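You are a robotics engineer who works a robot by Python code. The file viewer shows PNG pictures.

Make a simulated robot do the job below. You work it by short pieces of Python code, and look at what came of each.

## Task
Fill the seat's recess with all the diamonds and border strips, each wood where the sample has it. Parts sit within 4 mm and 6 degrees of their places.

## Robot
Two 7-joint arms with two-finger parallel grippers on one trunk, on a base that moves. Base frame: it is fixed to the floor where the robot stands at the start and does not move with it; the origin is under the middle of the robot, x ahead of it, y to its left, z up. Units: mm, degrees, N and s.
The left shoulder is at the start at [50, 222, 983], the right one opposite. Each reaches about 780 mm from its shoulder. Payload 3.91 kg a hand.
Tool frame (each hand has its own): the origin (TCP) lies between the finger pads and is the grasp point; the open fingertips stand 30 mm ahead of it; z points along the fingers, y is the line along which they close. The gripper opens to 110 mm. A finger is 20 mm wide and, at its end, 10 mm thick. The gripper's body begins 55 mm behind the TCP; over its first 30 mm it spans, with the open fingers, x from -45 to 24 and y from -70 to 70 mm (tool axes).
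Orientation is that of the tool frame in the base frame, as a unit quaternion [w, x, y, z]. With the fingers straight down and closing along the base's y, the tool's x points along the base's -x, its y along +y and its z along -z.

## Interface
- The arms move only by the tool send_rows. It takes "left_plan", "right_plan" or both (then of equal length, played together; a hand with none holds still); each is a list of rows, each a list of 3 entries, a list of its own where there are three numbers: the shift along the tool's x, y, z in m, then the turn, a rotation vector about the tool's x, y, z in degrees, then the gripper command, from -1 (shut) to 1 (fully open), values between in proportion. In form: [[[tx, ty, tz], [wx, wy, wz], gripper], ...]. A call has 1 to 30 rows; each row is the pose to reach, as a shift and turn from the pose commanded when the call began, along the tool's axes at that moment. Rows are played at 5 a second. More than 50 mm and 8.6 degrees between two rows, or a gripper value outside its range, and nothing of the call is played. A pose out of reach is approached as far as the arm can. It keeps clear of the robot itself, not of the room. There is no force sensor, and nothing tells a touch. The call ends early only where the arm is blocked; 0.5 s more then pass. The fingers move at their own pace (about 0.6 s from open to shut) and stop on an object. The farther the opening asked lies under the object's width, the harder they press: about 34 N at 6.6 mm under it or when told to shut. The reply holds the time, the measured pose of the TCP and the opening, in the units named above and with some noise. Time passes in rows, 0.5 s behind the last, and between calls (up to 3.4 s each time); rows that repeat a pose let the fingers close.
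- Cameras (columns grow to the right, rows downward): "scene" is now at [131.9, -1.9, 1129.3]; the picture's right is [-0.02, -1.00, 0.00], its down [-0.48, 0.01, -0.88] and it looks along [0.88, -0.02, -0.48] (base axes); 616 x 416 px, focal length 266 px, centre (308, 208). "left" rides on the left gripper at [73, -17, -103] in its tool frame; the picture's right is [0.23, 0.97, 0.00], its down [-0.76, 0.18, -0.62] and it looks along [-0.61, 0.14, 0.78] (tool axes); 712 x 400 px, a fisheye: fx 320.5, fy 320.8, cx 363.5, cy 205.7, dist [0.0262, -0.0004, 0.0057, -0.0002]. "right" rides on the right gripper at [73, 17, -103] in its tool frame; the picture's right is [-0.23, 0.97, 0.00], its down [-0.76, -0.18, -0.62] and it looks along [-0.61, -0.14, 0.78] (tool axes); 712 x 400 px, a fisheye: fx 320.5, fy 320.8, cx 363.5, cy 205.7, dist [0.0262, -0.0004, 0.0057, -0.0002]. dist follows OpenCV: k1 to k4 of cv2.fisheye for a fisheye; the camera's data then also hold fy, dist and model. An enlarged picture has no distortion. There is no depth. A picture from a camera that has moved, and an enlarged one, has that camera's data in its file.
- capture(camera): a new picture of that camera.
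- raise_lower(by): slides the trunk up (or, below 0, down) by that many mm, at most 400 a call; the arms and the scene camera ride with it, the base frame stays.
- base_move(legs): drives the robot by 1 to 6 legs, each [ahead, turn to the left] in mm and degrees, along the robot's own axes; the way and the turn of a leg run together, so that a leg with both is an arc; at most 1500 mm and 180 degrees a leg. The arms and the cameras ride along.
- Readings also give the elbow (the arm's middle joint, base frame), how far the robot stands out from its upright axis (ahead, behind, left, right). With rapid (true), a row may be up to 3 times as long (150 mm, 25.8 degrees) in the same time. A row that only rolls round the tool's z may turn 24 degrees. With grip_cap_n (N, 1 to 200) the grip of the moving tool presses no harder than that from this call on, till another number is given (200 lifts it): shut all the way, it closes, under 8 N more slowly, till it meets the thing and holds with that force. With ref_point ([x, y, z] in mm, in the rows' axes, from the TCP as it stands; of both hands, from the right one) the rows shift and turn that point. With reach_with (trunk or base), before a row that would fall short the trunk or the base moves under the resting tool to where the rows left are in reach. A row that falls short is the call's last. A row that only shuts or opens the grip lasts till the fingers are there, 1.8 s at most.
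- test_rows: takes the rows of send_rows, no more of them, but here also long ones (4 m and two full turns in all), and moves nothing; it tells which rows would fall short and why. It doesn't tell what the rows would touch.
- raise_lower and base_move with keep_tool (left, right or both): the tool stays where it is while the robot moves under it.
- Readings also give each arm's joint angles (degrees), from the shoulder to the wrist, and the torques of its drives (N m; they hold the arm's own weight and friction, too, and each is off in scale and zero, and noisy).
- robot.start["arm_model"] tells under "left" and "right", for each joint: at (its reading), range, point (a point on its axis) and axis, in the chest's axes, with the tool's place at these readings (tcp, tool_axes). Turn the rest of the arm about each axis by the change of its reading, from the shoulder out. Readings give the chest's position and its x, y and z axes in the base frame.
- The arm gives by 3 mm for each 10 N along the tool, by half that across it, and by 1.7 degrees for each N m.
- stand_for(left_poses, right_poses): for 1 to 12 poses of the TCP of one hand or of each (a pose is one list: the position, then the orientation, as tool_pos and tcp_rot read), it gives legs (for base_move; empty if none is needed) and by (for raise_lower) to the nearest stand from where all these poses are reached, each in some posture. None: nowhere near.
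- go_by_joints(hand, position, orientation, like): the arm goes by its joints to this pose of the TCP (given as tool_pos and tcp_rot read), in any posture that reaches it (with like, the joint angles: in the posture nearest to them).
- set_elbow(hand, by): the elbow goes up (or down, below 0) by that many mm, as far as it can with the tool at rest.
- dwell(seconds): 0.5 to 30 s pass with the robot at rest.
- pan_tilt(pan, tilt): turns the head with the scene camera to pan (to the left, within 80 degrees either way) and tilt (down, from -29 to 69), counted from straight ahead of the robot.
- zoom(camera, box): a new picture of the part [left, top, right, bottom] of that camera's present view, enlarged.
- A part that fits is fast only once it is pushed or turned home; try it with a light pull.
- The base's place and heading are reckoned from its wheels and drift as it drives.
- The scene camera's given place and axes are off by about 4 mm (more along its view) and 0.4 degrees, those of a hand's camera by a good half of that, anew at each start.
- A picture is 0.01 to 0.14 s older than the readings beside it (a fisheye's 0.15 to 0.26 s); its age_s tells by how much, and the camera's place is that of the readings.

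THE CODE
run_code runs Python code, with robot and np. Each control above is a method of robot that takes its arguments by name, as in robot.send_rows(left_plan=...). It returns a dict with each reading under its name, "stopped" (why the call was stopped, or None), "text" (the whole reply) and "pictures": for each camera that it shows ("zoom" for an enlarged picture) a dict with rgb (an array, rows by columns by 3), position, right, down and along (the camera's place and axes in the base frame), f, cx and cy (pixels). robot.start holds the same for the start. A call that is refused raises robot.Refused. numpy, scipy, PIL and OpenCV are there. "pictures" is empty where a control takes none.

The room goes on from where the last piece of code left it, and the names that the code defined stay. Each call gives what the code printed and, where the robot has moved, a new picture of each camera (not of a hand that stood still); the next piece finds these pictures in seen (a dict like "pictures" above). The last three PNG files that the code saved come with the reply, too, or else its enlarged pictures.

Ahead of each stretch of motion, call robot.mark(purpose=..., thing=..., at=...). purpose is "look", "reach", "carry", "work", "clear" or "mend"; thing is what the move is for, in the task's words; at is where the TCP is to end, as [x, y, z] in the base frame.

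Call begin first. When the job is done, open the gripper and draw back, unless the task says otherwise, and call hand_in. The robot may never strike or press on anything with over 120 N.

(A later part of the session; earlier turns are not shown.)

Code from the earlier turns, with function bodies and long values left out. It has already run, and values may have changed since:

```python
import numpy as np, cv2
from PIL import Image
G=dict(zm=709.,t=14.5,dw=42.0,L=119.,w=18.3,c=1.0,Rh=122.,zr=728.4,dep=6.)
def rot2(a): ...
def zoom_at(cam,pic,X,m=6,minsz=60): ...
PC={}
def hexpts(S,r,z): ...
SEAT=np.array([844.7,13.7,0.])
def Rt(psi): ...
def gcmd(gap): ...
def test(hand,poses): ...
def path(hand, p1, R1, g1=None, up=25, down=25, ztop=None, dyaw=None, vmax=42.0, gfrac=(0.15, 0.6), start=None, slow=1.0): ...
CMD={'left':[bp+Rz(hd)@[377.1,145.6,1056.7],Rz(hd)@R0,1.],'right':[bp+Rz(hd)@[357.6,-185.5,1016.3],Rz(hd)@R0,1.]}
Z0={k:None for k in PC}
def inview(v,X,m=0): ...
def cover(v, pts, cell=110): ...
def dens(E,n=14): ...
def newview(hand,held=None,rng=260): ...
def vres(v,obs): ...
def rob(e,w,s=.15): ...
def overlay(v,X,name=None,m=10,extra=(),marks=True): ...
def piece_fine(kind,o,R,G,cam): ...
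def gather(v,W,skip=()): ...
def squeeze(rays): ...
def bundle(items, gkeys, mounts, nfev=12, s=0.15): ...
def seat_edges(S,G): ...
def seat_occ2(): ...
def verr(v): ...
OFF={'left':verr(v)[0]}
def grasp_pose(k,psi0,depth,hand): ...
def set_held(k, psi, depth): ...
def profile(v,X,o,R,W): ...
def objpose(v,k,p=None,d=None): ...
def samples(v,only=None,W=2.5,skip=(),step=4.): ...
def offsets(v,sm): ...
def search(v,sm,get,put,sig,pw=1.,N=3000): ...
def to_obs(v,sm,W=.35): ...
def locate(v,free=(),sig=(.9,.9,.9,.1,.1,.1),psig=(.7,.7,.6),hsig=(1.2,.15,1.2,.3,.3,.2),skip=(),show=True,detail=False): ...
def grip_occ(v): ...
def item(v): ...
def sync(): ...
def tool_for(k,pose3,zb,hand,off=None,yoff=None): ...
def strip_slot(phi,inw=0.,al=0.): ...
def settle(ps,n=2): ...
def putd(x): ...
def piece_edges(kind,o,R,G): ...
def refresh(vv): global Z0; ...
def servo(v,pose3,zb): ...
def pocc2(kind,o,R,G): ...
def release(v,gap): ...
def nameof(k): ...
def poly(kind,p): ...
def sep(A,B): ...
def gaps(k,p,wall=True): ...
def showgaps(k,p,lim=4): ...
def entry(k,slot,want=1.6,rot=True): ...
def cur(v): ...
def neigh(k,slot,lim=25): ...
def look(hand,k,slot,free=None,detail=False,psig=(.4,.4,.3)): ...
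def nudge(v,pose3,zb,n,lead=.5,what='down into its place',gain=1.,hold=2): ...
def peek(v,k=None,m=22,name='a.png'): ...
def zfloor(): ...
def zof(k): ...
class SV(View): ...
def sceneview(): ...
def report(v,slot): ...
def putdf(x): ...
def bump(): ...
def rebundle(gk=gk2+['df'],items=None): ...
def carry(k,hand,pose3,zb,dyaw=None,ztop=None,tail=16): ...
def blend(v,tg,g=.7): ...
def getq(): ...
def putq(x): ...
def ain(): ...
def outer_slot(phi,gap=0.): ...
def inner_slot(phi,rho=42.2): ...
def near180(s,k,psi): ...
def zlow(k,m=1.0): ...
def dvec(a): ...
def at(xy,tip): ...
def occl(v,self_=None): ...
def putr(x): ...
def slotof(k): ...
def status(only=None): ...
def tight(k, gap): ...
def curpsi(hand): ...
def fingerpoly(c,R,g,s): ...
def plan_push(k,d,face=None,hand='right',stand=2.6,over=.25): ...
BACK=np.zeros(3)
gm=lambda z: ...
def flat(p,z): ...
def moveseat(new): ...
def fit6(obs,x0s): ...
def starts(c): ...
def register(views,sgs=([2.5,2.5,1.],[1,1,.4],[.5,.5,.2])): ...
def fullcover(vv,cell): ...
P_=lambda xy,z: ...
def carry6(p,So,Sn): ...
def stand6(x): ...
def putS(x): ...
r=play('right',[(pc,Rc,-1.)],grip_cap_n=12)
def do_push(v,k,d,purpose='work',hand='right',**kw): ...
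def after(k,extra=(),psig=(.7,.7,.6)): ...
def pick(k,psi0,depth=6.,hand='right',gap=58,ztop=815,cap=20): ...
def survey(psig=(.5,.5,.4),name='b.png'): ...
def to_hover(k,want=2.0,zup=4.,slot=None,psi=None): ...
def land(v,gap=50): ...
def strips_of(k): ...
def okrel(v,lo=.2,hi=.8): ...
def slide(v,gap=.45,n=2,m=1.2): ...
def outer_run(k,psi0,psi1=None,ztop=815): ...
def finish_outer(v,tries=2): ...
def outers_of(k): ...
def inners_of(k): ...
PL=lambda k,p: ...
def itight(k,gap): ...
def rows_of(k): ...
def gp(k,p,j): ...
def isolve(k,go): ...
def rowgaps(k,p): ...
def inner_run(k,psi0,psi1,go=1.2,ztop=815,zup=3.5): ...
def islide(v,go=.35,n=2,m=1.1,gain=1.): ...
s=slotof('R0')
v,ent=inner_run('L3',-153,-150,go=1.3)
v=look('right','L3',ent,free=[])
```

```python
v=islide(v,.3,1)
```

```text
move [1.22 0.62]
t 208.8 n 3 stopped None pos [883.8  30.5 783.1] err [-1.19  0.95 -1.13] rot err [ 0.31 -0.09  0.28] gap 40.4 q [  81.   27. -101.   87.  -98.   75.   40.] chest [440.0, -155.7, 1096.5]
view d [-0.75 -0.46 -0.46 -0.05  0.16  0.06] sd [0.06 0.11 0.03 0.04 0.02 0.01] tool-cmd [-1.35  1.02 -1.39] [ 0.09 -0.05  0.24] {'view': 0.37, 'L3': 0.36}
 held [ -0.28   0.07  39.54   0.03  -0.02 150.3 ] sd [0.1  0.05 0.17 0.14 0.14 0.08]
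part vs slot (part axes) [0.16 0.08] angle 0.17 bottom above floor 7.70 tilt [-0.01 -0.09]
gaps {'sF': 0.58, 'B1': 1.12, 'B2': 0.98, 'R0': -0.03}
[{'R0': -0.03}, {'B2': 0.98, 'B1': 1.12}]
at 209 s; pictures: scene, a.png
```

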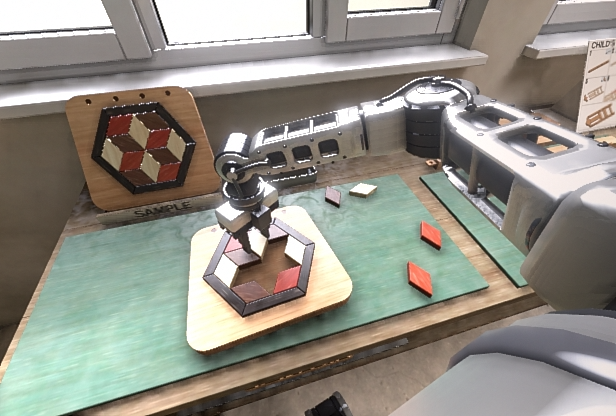

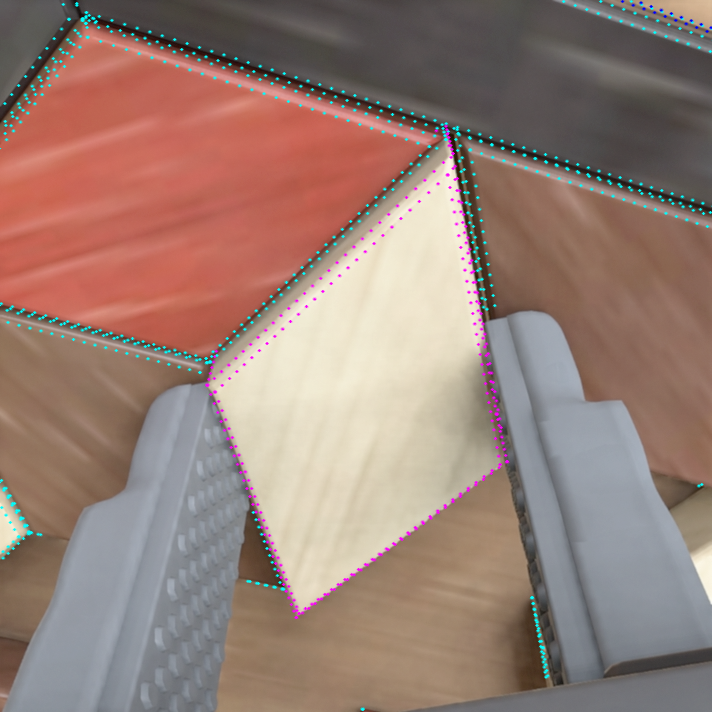

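```python
def iland(v,gap=50,free=()):
    k=v.held; c0=cur(v)[0]; release(v,gap); bump(); BACK[:]=0
    v2=newview('right'); locate(v2,free=[k]+list(free),psig=(.8,.8,.6)); status([k]); peek(v2,k,35)
    print('landed',rot2(-SEAT[2])@(PC[k]-c0)[:2],'tool jump',verr(v2)[0]-verr(v)[0],verr(v2)[1]-verr(v)[1]); print(rowgaps(k,PC[k])); return v2
v=iland(v)
```

```text
t 209.4 n 1 stopped None pos [883.7  30.6 783. ] err [-1.29  1.05 -1.23] rot err [ 0.31 -0.09  0.28] gap 50.5 q [  81.   27. -101.   87.  -98.   75.   40.] chest [440.0, -155.7, 1096.5]
view d [-0.78 -0.35 -0.43 -0.04  0.15  0.08] sd [0.06 0.11 0.03 0.04 0.02 0.01] tool-cmd [-1.57  0.99 -1.45] [ 0.09 -0.05  0.23] {'view': 0.36, 'L3': 0.42}
 moved L3 [-0.03 -0.04  0.34]
L3 [-0.38  0.39] 0.35 {'sF': 0.63, 'B1': 1.05, 'B2': 0.92, 'R0': -0.2}
landed [-0.05 -0.02] tool jump [-0.21 -0.03 -0.06] [ 0.    0.   -0.02]
[{'R0': -0.2}, {'B2': 0.92, 'B1': 1.05}]
at 209 s; pictures: scene, right, a.png
```

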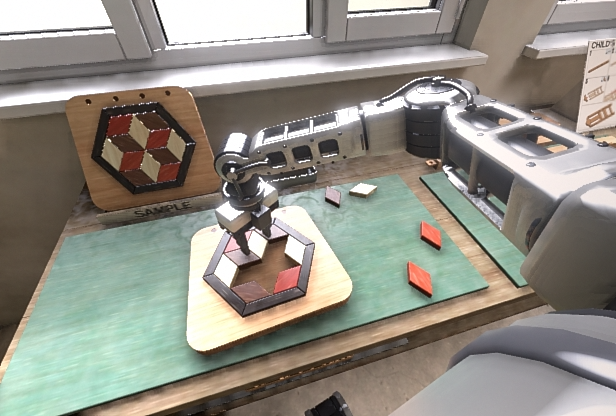

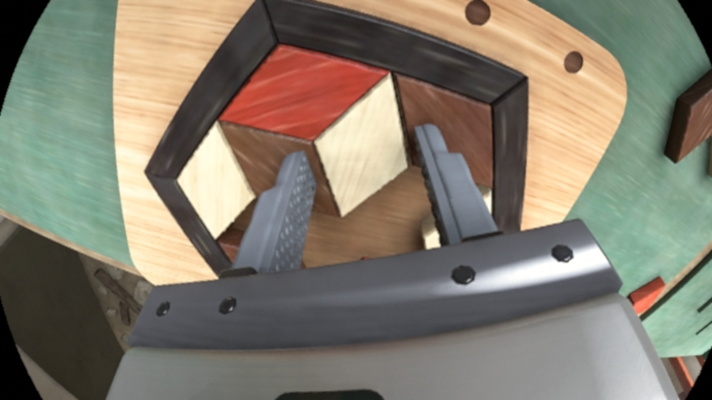

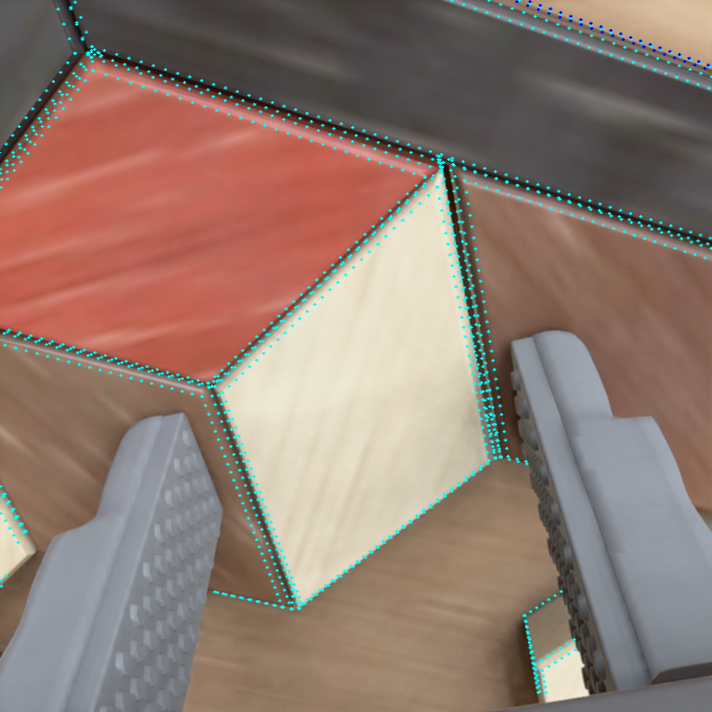

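```python
print([ (j['range']) for j in (robot.start['arm_model']['right']['joints'] if 'joints' in robot.start['arm_model']['right'] else [])])
s=isolve('R1',1.3); print(rowgaps('R1',s))
p0,R0_,g=CMD['right']
for psi in (-210,-30):
    print(psi,test('right',path('right',np.r_[s[:2],790],Rt(psi),g,ztop=815)))
p,R,psi=grasp_pose('R1',-157,6,'right'); print(psi,test('right',path('right',p,R,gcmd(58),ztop=815)))
```

```text
[]
[{'B2': 1.3}, {'L1': 0.7, 'L3': 0.7}]
-210 every row is in reach
-30 every row is in reach
-156.98955067686603 every row is in reach
at 209 s; pictures: scene
```

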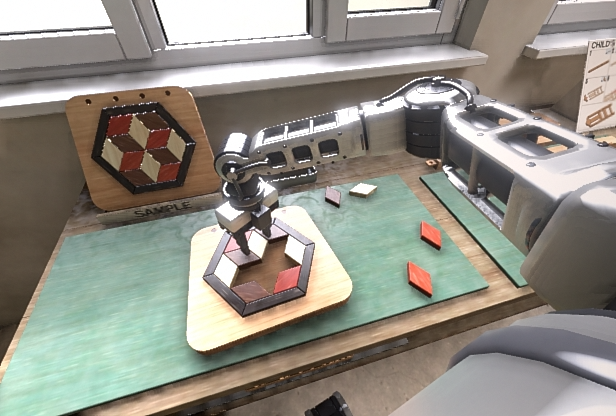

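```python
OFF['right']=np.array([-1.2,1.2,-1.2])
v,ent=inner_run('R1',-157,-210,go=1.1)
```

```text
t 213.7 n 17 stopped None pos [ 978.9 -357.9  757.9] err [-0.1   0.71 -1.27] rot err [ 0.26 -0.01  0.18] gap 40.3 q [  77.   88. -106.  101.  -96.   61.   -1.] chest [439.7, -154.9, 1098.3]
view d [-0.1  -0.27  0.71 -0.04  0.04  0.04] sd [0.24 0.3  0.45 0.07 0.08 0.07] tool-cmd [ 0.07  1.18 -1.51] [0.11 0.08 0.11] {'view': 0.39, 'R1': 0.4}
 held [ -1.22   0.11  39.55  -0.01  -0.04 149.92] sd [0.12 0.05 0.19 0.11 0.12 0.09]
part now [ 978.33 -358.37   20.67] 718.1078357562408 was [ 977.4  -358.01   20.64] mat 717.79
scene d [ 0.41  0.21 -0.01 -0.01 -0.1  -0.05] 75
entry [{'B2': 1.1}, {'L1': 0.7, 'L3': 0.7}]
t 217.6 n 19 stopped None pos [882.7 -11.4 794.3] err [-1.09  1.36 -1.73] rot err [0.   0.11 0.08] gap 40.3 q [  82.   35. -100.   96.  -98.   76.  100.] chest [439.4, -155.3, 1095.3]
view d [-0.3  -0.62  0.18 -0.11  0.07 -0.01] sd [0.09 0.11 0.04 0.03 0.02 0.02] tool-cmd [ 0.36  0.57 -1.81] [ 0.09  0.18 -0.  ] {'view': 0.36, 'R1': 0.38}
 held [ -1.19   0.01  39.66  -0.03  -0.07 149.88] sd [0.1  0.05 0.18 0.14 0.14 0.08]
part vs slot (part axes) [1.5  0.39] angle -0.03 bottom above floor 18.97 tilt [ 0.25 -0.06]
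gaps {'sE': -0.15, 'L1': 0.27, 'L3': 1.1, 'B1': 2.81, 'B2': 0.03}
[{'B2': 0.03}, {'L1': 0.27, 'L3': 1.1}]
at 218 s; pictures: scene, right, a.png
```

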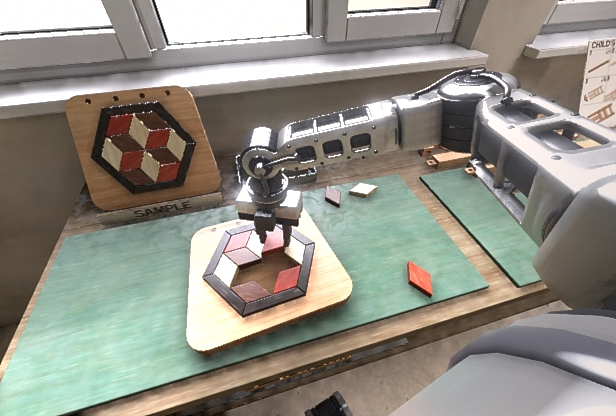

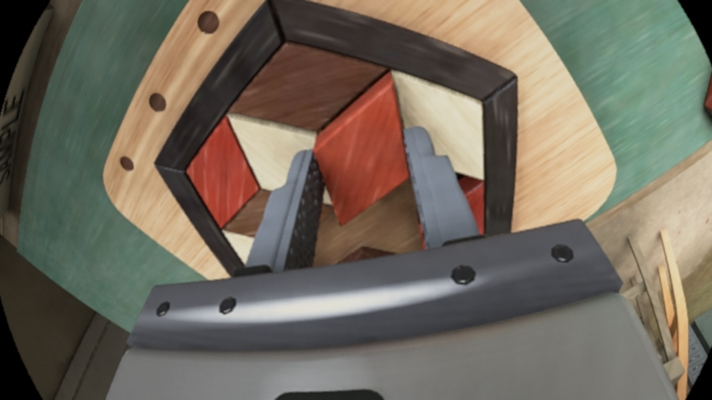

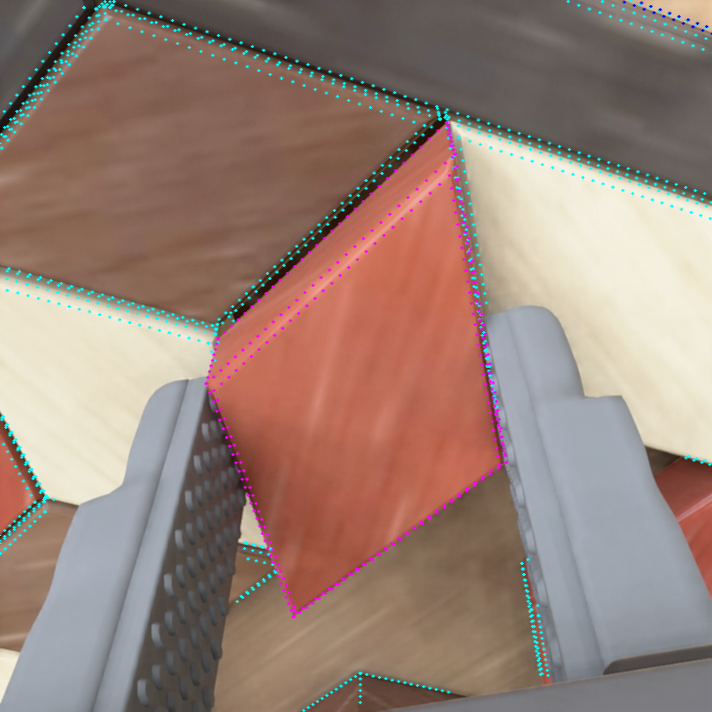

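```python
nudge(v,blend(v,ent,.7),zfloor()+G['t']-.2,2,hold=1)
v=look('right','R1',ent,free=[]); print(rowgaps('R1',cur(v)[0])); peek(v,m=30)
```

```text
t 218.3 n 3 stopped None pos [882.4 -11.3 792.3] err [-0.24  1.07 -0.75] rot err [0.   0.11 0.06] gap 40.3 q [  82.   35. -100.   97.  -99.   76.  101.] chest [439.4, -155.3, 1095.3]
view d [-0.54  0.02 -0.39 -0.06 -0.02  0.03] sd [0.09 0.11 0.04 0.03 0.02 0.02] tool-cmd [ 0.09  1.09 -0.6 ] [ 0.11  0.15 -0.02] {'view': 0.35, 'R1': 0.41}
 held [ -1.15   0.06  39.58  -0.    -0.07 149.83] sd [0.1  0.05 0.19 0.14 0.14 0.08]
part vs slot (part axes) [-0.12  0.39] angle -0.08 bottom above floor 17.26 tilt [ 0.22 -0.11]
gaps {'sE': 1.47, 'L1': 1.05, 'L3': 0.25, 'B1': 1.19, 'B2': 0.87}
[{'B2': 0.87}, {'L1': 1.05, 'L3': 0.25}]
at 218 s; pictures: scene, a.png
```

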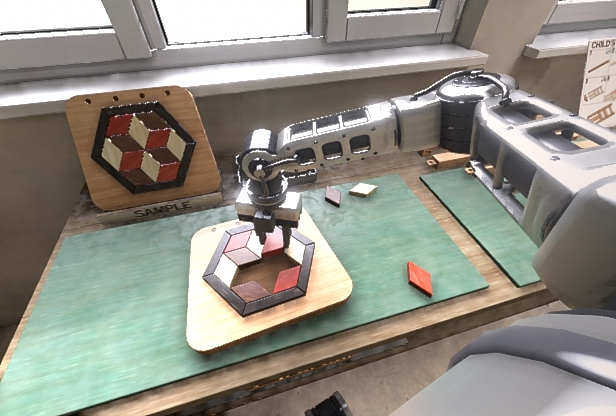

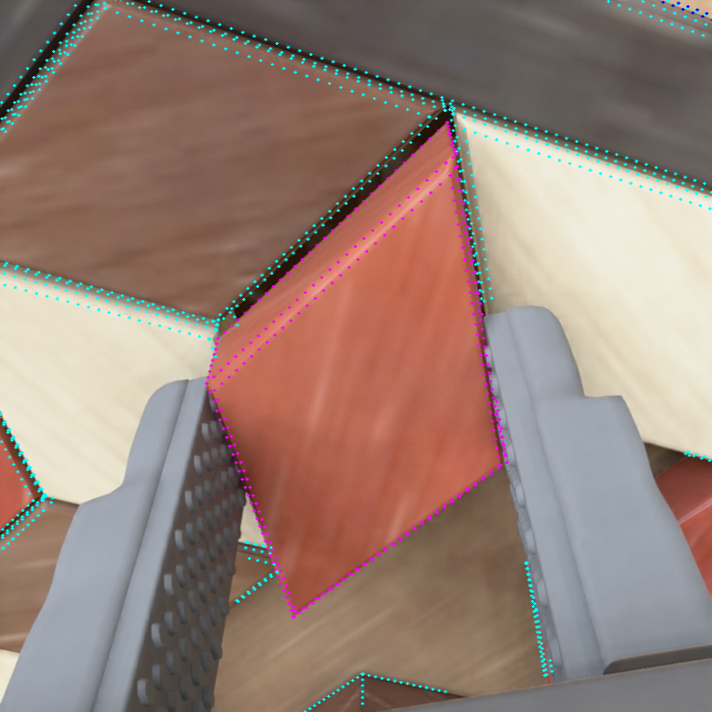

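```python
nudge(v,blend(v,ent,.8),zlow('R1',1.6),3)
v=look('right','R1',ent,free=[]); print(rowgaps('R1',cur(v)[0])); peek(v,m=30)
```

```text
t 219.5 n 5 stopped None pos [881.5 -11.7 781.7] err [-0.95  0.91 -2.28] rot err [ 0.    0.11 -0.01] gap 40.3 q [  81.   35. -101.   96.  -99.   75.  100.] chest [439.4, -155.3, 1095.3]
view d [-0.42 -0.13 -0.26 -0.09 -0.06  0.03] sd [0.1  0.11 0.04 0.04 0.03 0.02] tool-cmd [-0.4   0.74 -1.04] [ 0.13  0.14 -0.08] {'view': 0.36, 'R1': 0.34}
 held [ -0.79   0.2   39.28   0.1   -0.04 149.67] sd [0.1  0.05 0.19 0.14 0.14 0.09]
part vs slot (part axes) [-0.01 -0.4 ] angle -0.24 bottom above floor 8.07 tilt [ 0.17 -0.23]
gaps {'sE': 1.36, 'L1': 0.21, 'L3': 0.9, 'B1': 1.74, 'B2': 1.6}
[{'B2': 1.6}, {'L1': 0.21, 'L3': 0.9}]
at 220 s; pictures: scene, right, a.png
```

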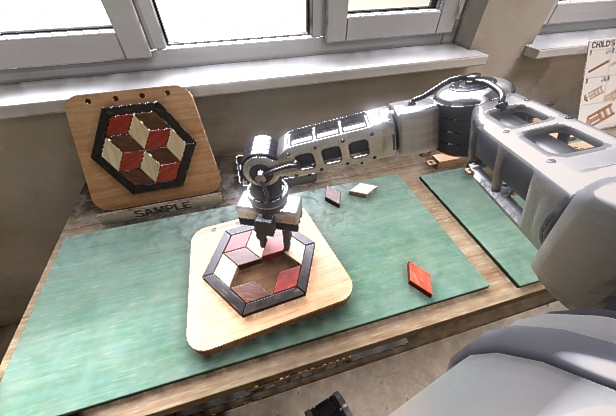

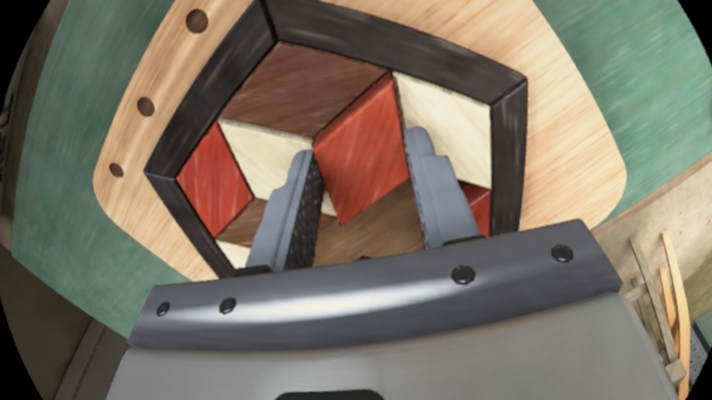

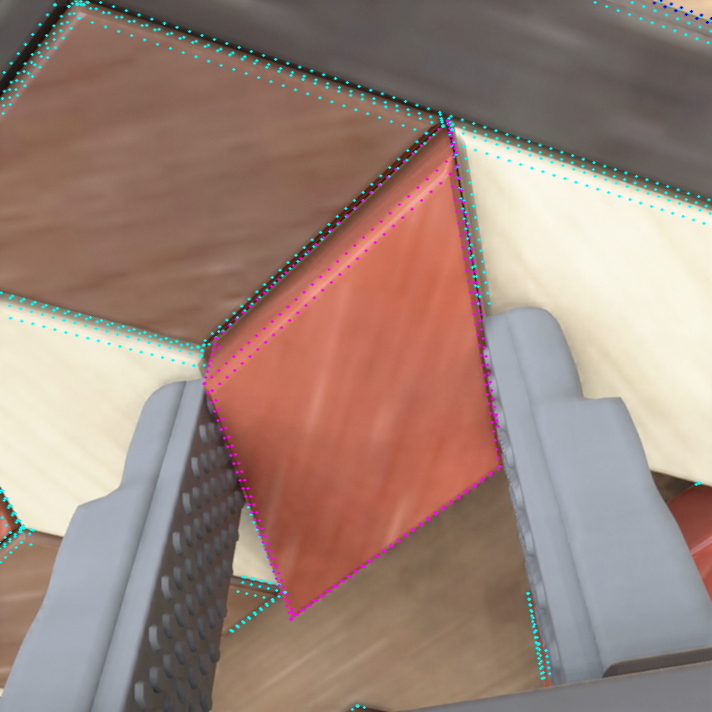

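```python
v=islide(v,.4,1,m=1.4)
```

```text
move [ 1.05 -0.21]
t 220.2 n 3 stopped None pos [883.3 -11.7 783.1] err [-0.08  0.52 -1.12] rot err [ 0.    0.11 -0.13] gap 40.3 q [  81.   35. -101.   96.  -99.   75.  100.] chest [439.4, -155.3, 1095.3]
view d [-0.02 -0.59 -0.8  -0.03 -0.04  0.01] sd [0.09 0.1  0.04 0.04 0.03 0.02] tool-cmd [-0.35  0.39 -1.53] [ 0.16  0.07 -0.16] {'view': 0.36, 'R1': 0.34}
 held [ -0.68   0.24  39.21   0.11  -0.03 149.54] sd [0.11 0.05 0.19 0.14 0.14 0.09]
part vs slot (part axes) [ 0.24 -0.17] angle -0.22 bottom above floor 7.88 tilt [ 0.09 -0.28]
gaps {'sE': 0.41, 'L1': 0.23, 'L3': 0.76, 'B1': 2.25, 'B2': 0.63}
[{'B2': 0.63}, {'L1': 0.23, 'L3': 0.76}]
at 220 s; pictures: scene, a.png
```

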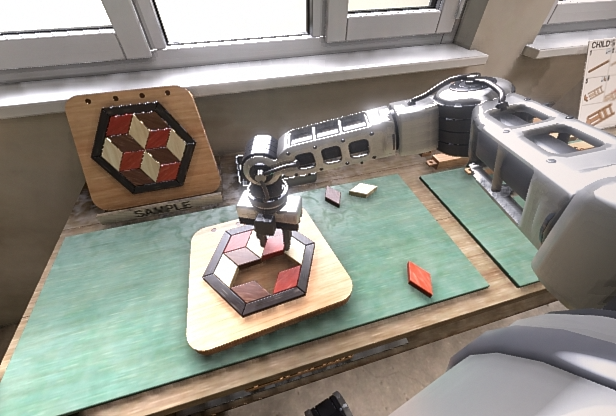

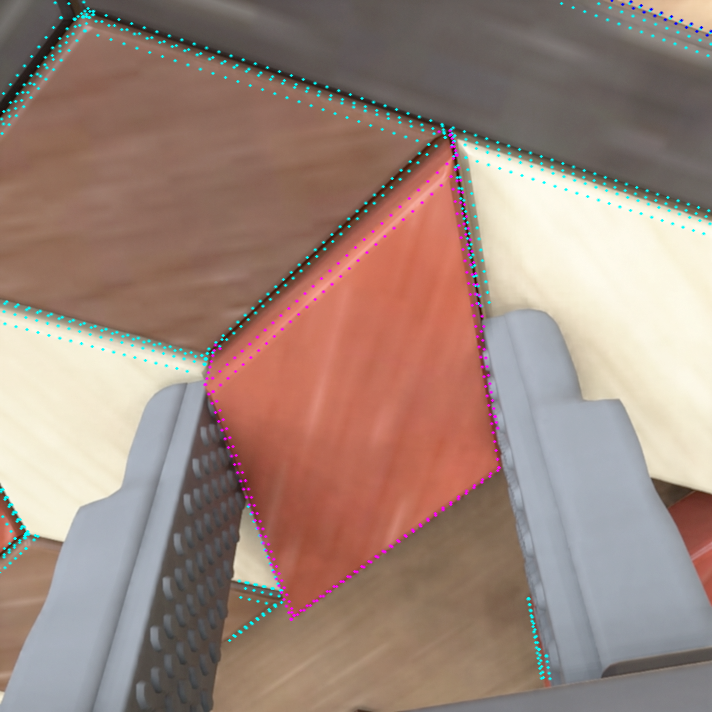

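```python
v=iland(v)
```

```text
t 220.8 n 1 stopped None pos [883.2 -11.7 783. ] err [-0.18  0.52 -1.22] rot err [ 0.    0.11 -0.13] gap 50.3 q [  81.   35. -101.   96.  -99.   75.  100.] chest [439.4, -155.3, 1095.3]
view d [-0.02 -0.51 -0.7  -0.04 -0.05  0.02] sd [0.09 0.1  0.04 0.04 0.02 0.02] tool-cmd [-0.48  0.45 -1.55] [ 0.17  0.07 -0.18] {'view': 0.34, 'R1': 0.33}
 moved R1 [-0.45  0.19  0.23]
R1 [-0.3   0.47] -0.08 {'sE': 0.89, 'L1': 0.54, 'L3': 0.74, 'B1': 1.77, 'B2': 0.8}
landed [-0.31  0.37] tool jump [-0.13  0.06 -0.02] [ 0.    0.01 -0.02]
[{'B2': 0.8}, {'L1': 0.54, 'L3': 0.74}]
at 221 s; pictures: scene, right, a.png
```

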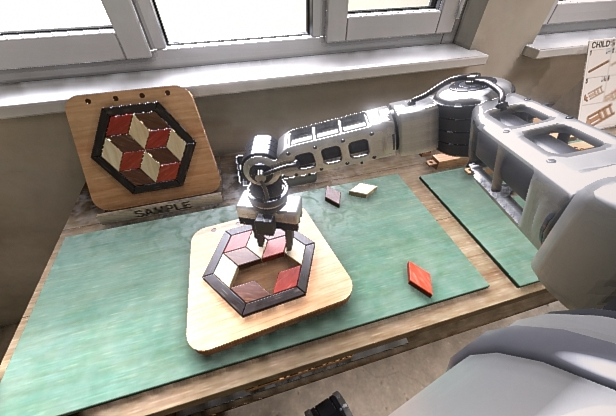

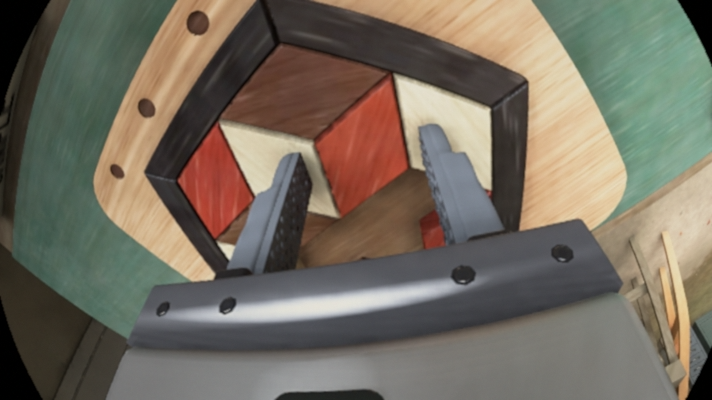

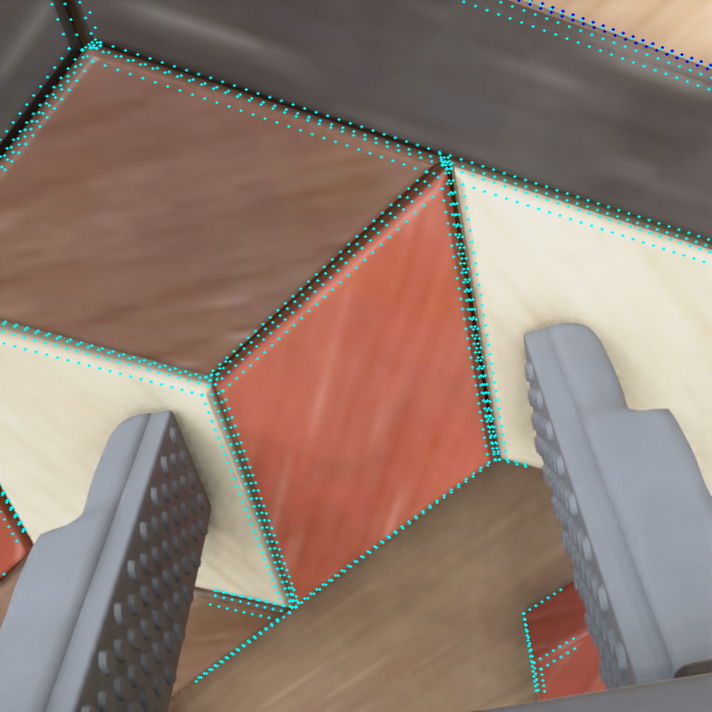

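```python
print(rowgaps('B0',isolve('B0',1.1)))
OFF['right']=np.array([-1.0,1.2,-1.0])
v,ent=inner_run('B0',-149,-90,go=1.1)
```

```text
[{'L1': 1.1}, {'R3': 0.61, 'R1': 0.61}]
t 224.5 n 14 stopped None pos [1081.8 -125.3  757.8] err [ 0.56 -1.51 -1.37] rot err [0.04 0.16 0.08] gap 40.2 q [ 77.  42. -98.  59. -90.  71.  -6.] chest [439.8, -156.1, 1098.6]
view d [-0.27  0.13 -0.04  0.01  0.07 -0.03] sd [0.11 0.08 0.06 0.02 0.02 0.01] tool-cmd [ 0.27 -0.88 -0.43] [ 0.03  0.17 -0.03] {'view': 0.33, 'B0': 0.36}
 held [  0.66   0.07  41.37   0.01   0.01 150.04] sd [0.1  0.05 0.27 0.11 0.11 0.1 ]
part now [1081.78 -124.12   28.86] 717.3686494784382 was [1079.64 -123.19   28.84] mat 717.79
scene d [ 0.18  0.06 -0.07 -0.03 -0.08 -0.05] 88
entry [{'L1': 1.1}, {'R3': 0.61, 'R1': 0.61}]
t 228.2 n 18 stopped None pos [845.7 -31.9 795.7] err [-0.14  0.43 -1.95] rot err [-0.1   0.06 -0.01] gap 40.2 q [  83.   38. -102.  107. -101.   76.  -11.] chest [439.7, -155.7, 1096.3]
view d [ 0.53 -0.49 -0.65 -0.01 -0.01  0.1 ] sd [0.09 0.1  0.05 0.04 0.02 0.01] tool-cmd [-1.2   1.84 -1.47] [-0.06  0.   -0.01] {'view': 0.32, 'B0': 0.45}
 held [  1.09   0.05  41.16   0.01  -0.07 149.89] sd [0.1  0.05 0.19 0.14 0.14 0.08]
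part vs slot (part axes) [0.94 0.45] angle -0.16 bottom above floor 19.42 tilt [-0.02  0.13]
gaps {'sC': 2.4, 'L1': 1.93, 'L3': 0.93, 'B1': 0.31, 'R1': 0.5, 'R3': 0.62}
[{'L1': 1.93}, {'R3': 0.62, 'R1': 0.5}]
at 228 s; pictures: scene, right, a.png
```

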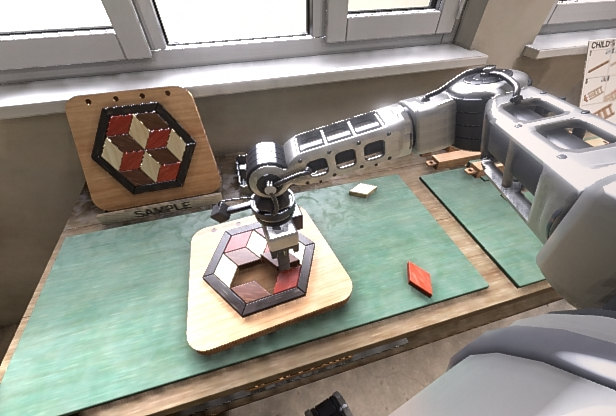

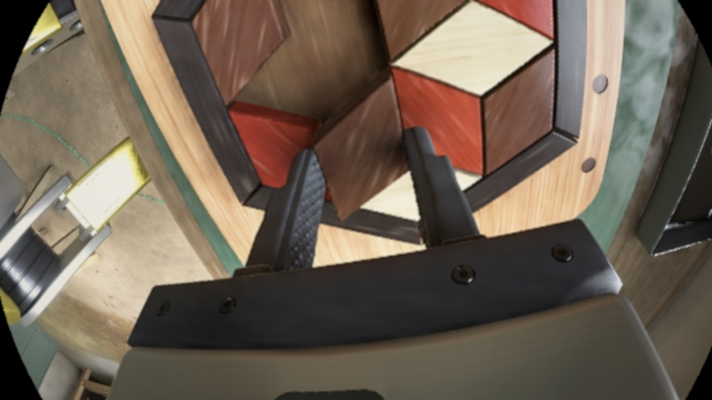

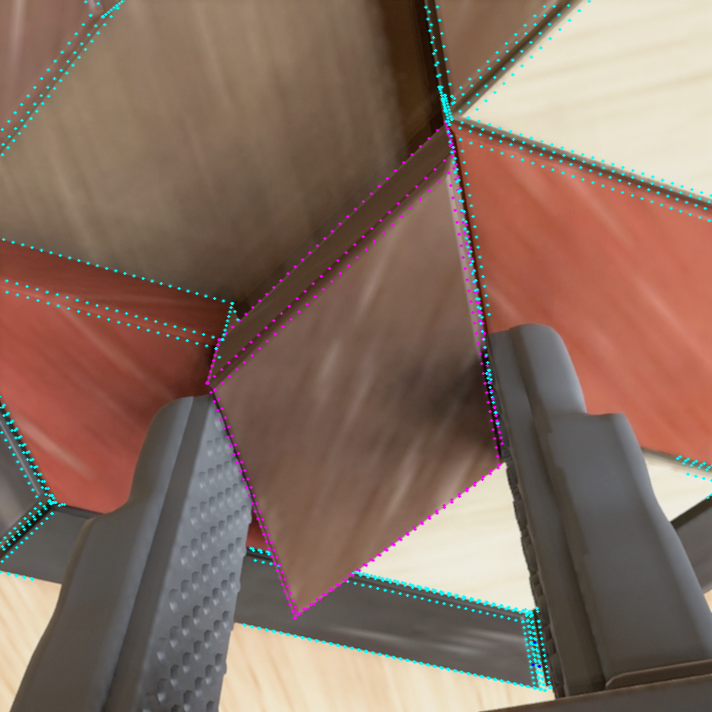

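```python
nudge(v,blend(v,ent,.6),zlow('B0',1.3),4)
v=look('right','B0',ent,free=[]); print(rowgaps('B0',cur(v)[0])); peek(v,m=30)
```

```text
t 229.6 n 6 stopped None pos [846.  -31.3 784.6] err [-0.09  1.65  0.05] rot err [-0.1   0.06 -0.1 ] gap 40.2 q [  82.   37. -104.  106. -102.   74.  -11.] chest [438.8, -155.9, 1099.2]
view d [ 0.22  0.    0.34  0.   -0.03  0.04] sd [0.08 0.1  0.04 0.04 0.02 0.01] tool-cmd [-1.35  1.11 -0.05] [-0.06  0.04 -0.09] {'view': 0.34, 'B0': 0.44}
 held [  1.13   0.04  41.15  -0.01  -0.07 149.84] sd [0.1  0.04 0.18 0.14 0.14 0.08]
part vs slot (part axes) [-0.37  0.36] angle -0.20 bottom above floor 7.75 tilt [-0.    0.13]
gaps {'sC': 1.09, 'L1': 1.18, 'L3': 1.47, 'B1': 0.9, 'R1': 1.04, 'R3': 0.02}
[{'L1': 1.18}, {'R3': 0.02, 'R1': 1.04}]
at 230 s; pictures: scene, right, a.png
```

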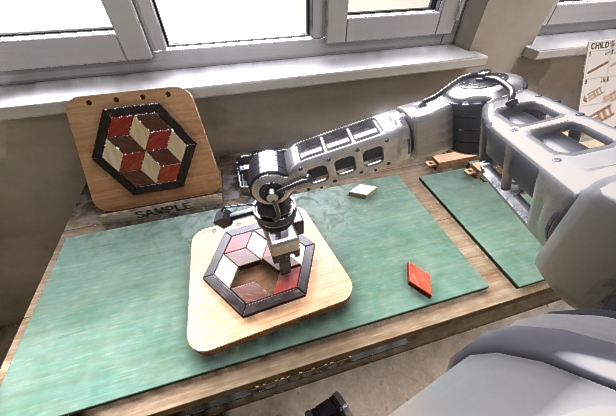

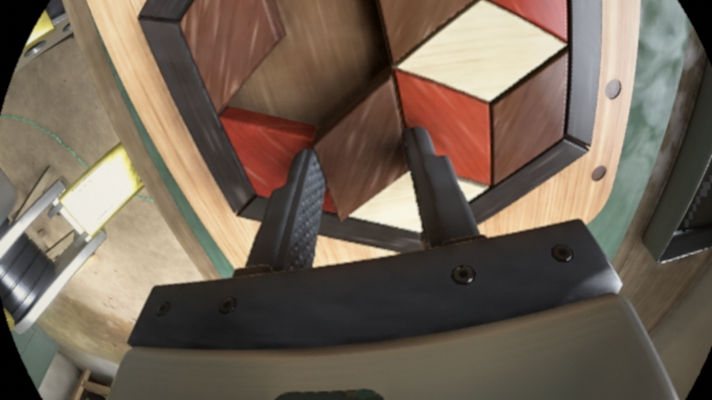

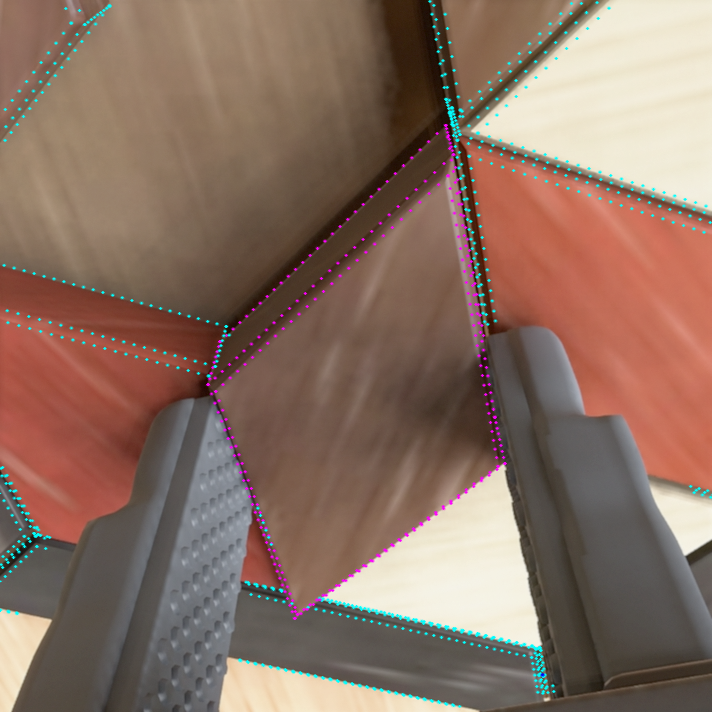

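```python
v=islide(v,.25,1,m=1.6)
```

```text
move [ 0.49 -0.84]
t 230.3 n 3 stopped None pos [846.6 -31.9 783.1] err [-0.29  1.61 -0.33] rot err [-0.1   0.06 -0.2 ] gap 40.2 q [  82.   37. -104.  106. -102.   74.  -12.] chest [438.8, -155.9, 1099.2]
view d [-0.42 -1.27  0.2   0.12 -0.06  0.04] sd [0.08 0.1  0.04 0.04 0.02 0.01] tool-cmd [-1.07  1.76 -0.12] [-0.05  0.03 -0.23] {'view': 0.34, 'B0': 0.45}
 held [  1.06   0.03  41.2   -0.02  -0.06 149.81] sd [0.11 0.05 0.19 0.14 0.14 0.08]
part vs slot (part axes) [ 0.57 -0.26] angle -0.17 bottom above floor 6.50 tilt [-0.02  0.1 ]
gaps {'sC': 1.17, 'L1': 0.25, 'L3': 0.83, 'B1': 1.87, 'R1': -0.01, 'R3': 0.98}
[{'L1': 0.25}, {'R3': 0.98, 'R1': -0.01}]
at 230 s; pictures: scene, a.png
```

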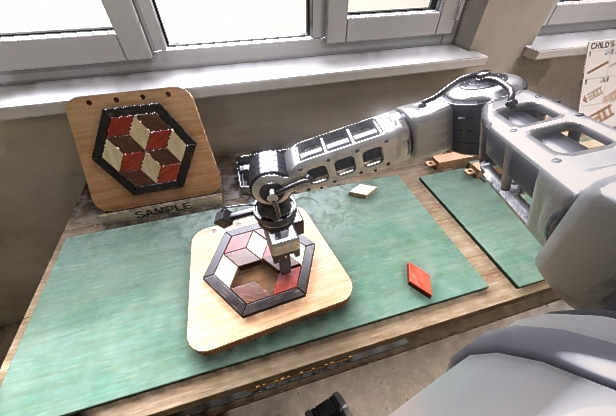

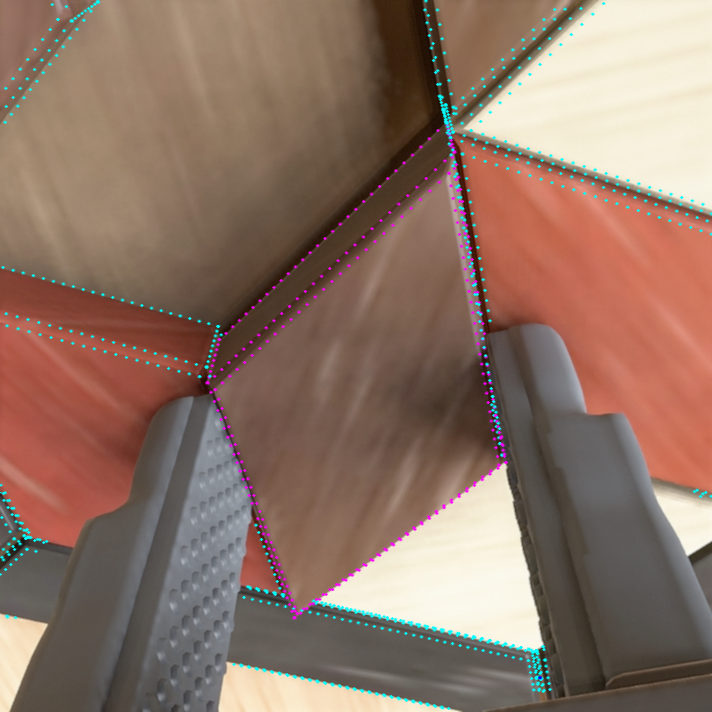

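```python
v=iland(v); print(rowgaps('L2',isolve('L2',1.1)))
```

```text
t 230.9 n 1 stopped None pos [846.5 -31.8 783.1] err [-0.39  1.71 -0.33] rot err [-0.1   0.06 -0.2 ] gap 50.3 q [  82.   37. -104.  106. -102.   74.  -12.] chest [438.8, -155.9, 1099.2]
view d [-0.42 -1.26  0.32  0.11 -0.06  0.04] sd [0.09 0.1  0.04 0.04 0.03 0.01] tool-cmd [-1.13  1.77 -0.19] [-0.06  0.03 -0.21] {'view': 0.34, 'B0': 0.33}
 moved B0 [0.3  0.72 0.01]
B0 [1.31 1.  ] -0.26 {'sC': 1.91, 'L1': 0.39, 'L3': 0.09, 'B1': 1.72, 'R1': -0.6, 'R3': 1.59}
landed [0.6 0.5] tool jump [-0.05  0.   -0.07] [-0.01 -0.    0.02]
[{'L1': 0.39}, {'R3': 1.59, 'R1': -0.6}]
[{'R3': 1.1}, {'B3': 0.55, 'B0': 0.55}]
at 231 s; pictures: scene, right, a.png
```

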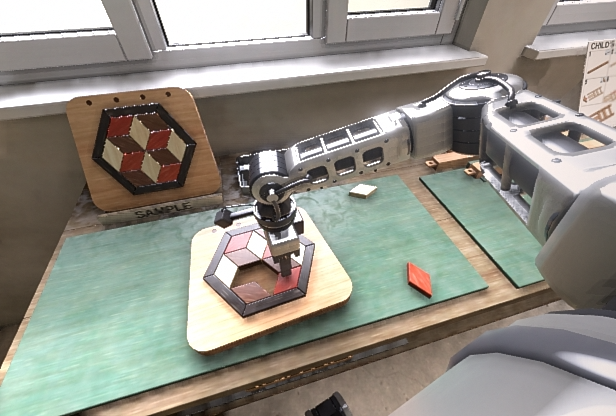

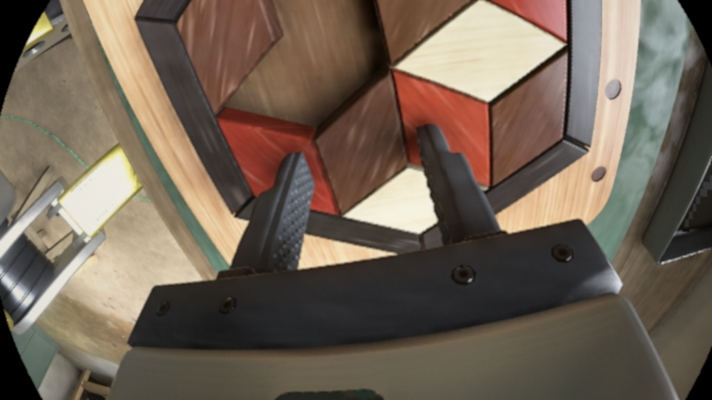

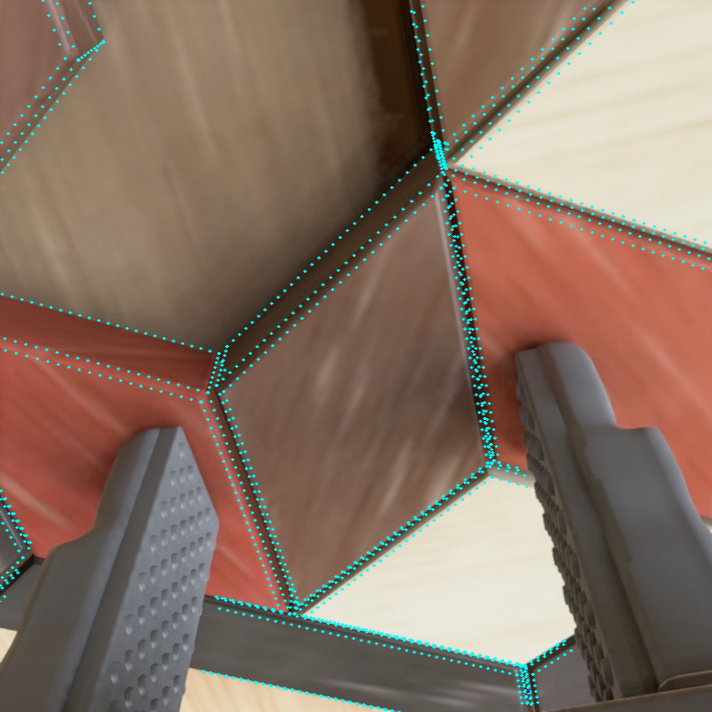

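```python
PC['B0'][:2]-=rot2(SEAT[2])@[.45,.35]
o=OFF['right'].copy(); OFF['right']=np.array([-1.3,.8,-1.2]); v=pick('L2',-67,6.0,ztop=815); OFF['right']=o
old={k:PC[k].copy() for k in PC}
sv=sceneview(); hole=['B3','R3','B0','B1','L0']; locate(sv,free=hole,psig=(.3,.3,.25),skip=[j for j in PC if Z0[j]!='in']); status(hole)
print(rowgaps('L2',isolve('L2',1.1)),rowgaps('R2',isolve('R2',.3)))
z=zoom_at('scene',sv.cp(),hexpts(SEAT,122,745),3); Image.fromarray(z['rgb']).save('b.png')
```

```text
t 234.8 n 15 stopped None pos [1114.9 -203.7  757.8] err [-0.34  1.17 -1.37] rot err [-0.11  0.04  0.17] gap 40.3 q [  78.   49. -101.   55.  -85.   70. -100.] chest [438.8, -155.9, 1093.4]
view d [ 0.  0. -0.  0.  0. -0.] sd [0.9 0.9 0.9 0.1 0.1 0.1] tool-cmd [-0.68  1.34 -1.12] [-0.28  0.06  0.08] {'L2': 0.41}
 held [  1.03   0.13  40.38   0.02  -0.05 149.98] sd [0.12 0.05 0.21 0.11 0.11 0.09]
part now [1113.8  -202.97  110.52] 717.6732807637576 was [1113.94 -204.07  110.46] mat 717.79
view d [ 1.02  0.05  0.16 -0.03 -0.16 -0.04] sd [0.28 0.22 0.11 0.02 0.03 0.02] tool-cmd [0. 0. 0.] [0. 0. 0.] {'view': 0.31, 'B3': 0.34, 'R3': 0.31, 'B0': 0.19, 'B1': 0.31, 'L0': 0.28}
 moved B3 [-0.14  0.56  0.01]
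 moved R3 [-0.14 -0.44  0.03]
 moved B0 [ 0.11 -0.05  0.1 ]
 moved B1 [0.2  0.18 0.2 ]
 moved L0 [ 0.01 -0.51  0.05]
L0 [-0.33 -0.91] -0.03 {'sA': 0.5, 'sD': 0.53, 'B1': -0.03, 'B3': 1.19, 'R0': 1.08}
B0 [0.93 0.55] -0.16 {'sC': 1.33, 'L1': 0.21, 'L3': 0.67, 'B1': 1.66, 'R1': -0.16, 'R3': 1.58}
B1 [-0.09  0.51] 0.06 {'sD': -0.22, 'L0': -0.03, 'L3': 1.01, 'B0': 1.66, 'R0': -0.02, 'R1': 1.76}
B3 [ 0.14 -0.42] -0.03 {'sA': 0.33, 'sB': -0.02, 'L0': 1.19, 'R3': 1.56}
R3 [ 0.38 -0.12] -0.01 {'sB': 0.23, 'sC': -0.09, 'L1': 1.17, 'B0': 1.58, 'B3': 1.56}
[{'R3': 1.1}, {'B3': 0.88, 'B0': 0.88}] [{'B3': 0.99, 'B1': 0.99}, {'L0': 0.3}]
at 235 s; pictures: scene, right, b.png
```

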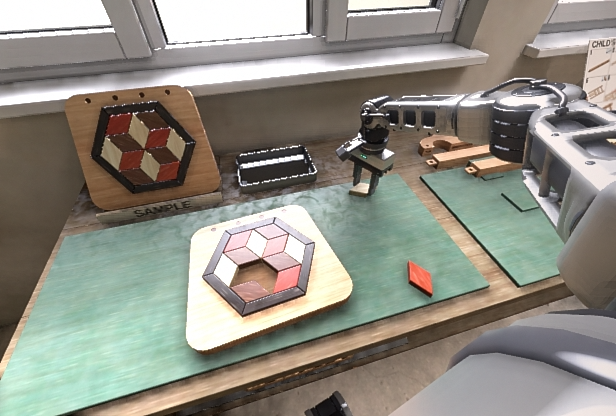

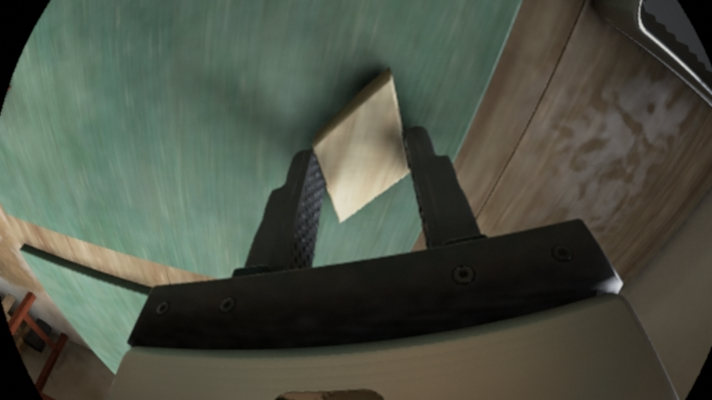

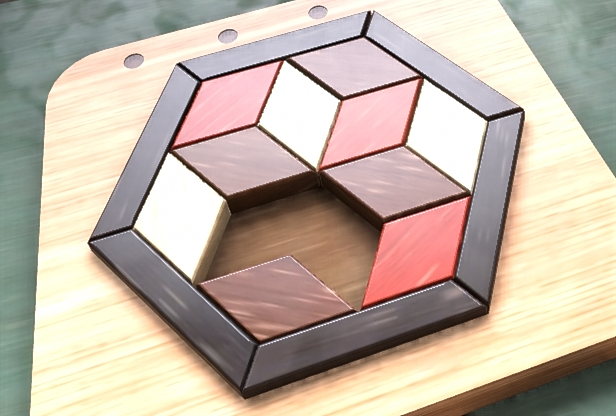

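```python
for k in hole: PC[k]=(PC[k]+old[k])/2
OFF['right']=np.array([-1.2,1.3,-.9])
k='L2'; ent=near180(isolve(k,1.1),k,-150); print('entry',rowgaps(k,ent),showgaps(k,ent))
r=carry(k,'right',ent,zfloor()+G['t']+3.2); assert r['right_finger_gap']>39
v=look('right',k,ent,free=[]); print(rowgaps(k,cur(v)[0])); peek(v,m=30)
```

```text
entry [{'R3': 1.1}, {'B3': 0.73, 'B0': 0.73}] {'sB': 1.0, 'L3': 0.81, 'B0': 0.73, 'B1': 1.74, 'B3': 0.73, 'R1': 0.85, 'R3': 1.1}
t 239.1 n 21 stopped None pos [810.8 -10.5 795.8] err [ 0.46  0.32 -0.46] rot err [-0.26 -0.01  0.08] gap 0.0 q [  82.   32. -102.  108. -102.   77.   56.] chest [439.0, -156.1, 1099.2]
Traceback (most recent call last):
  File "code130", line 4, in <module>
    r=carry(k,'right',ent,zfloor()+G['t']+3.2); assert r['right_finger_gap']>39
                                                       ^^^^^^^^^^^^^^^^^^^^^^^^
AssertionError
at 239 s; pictures: scene, right
```

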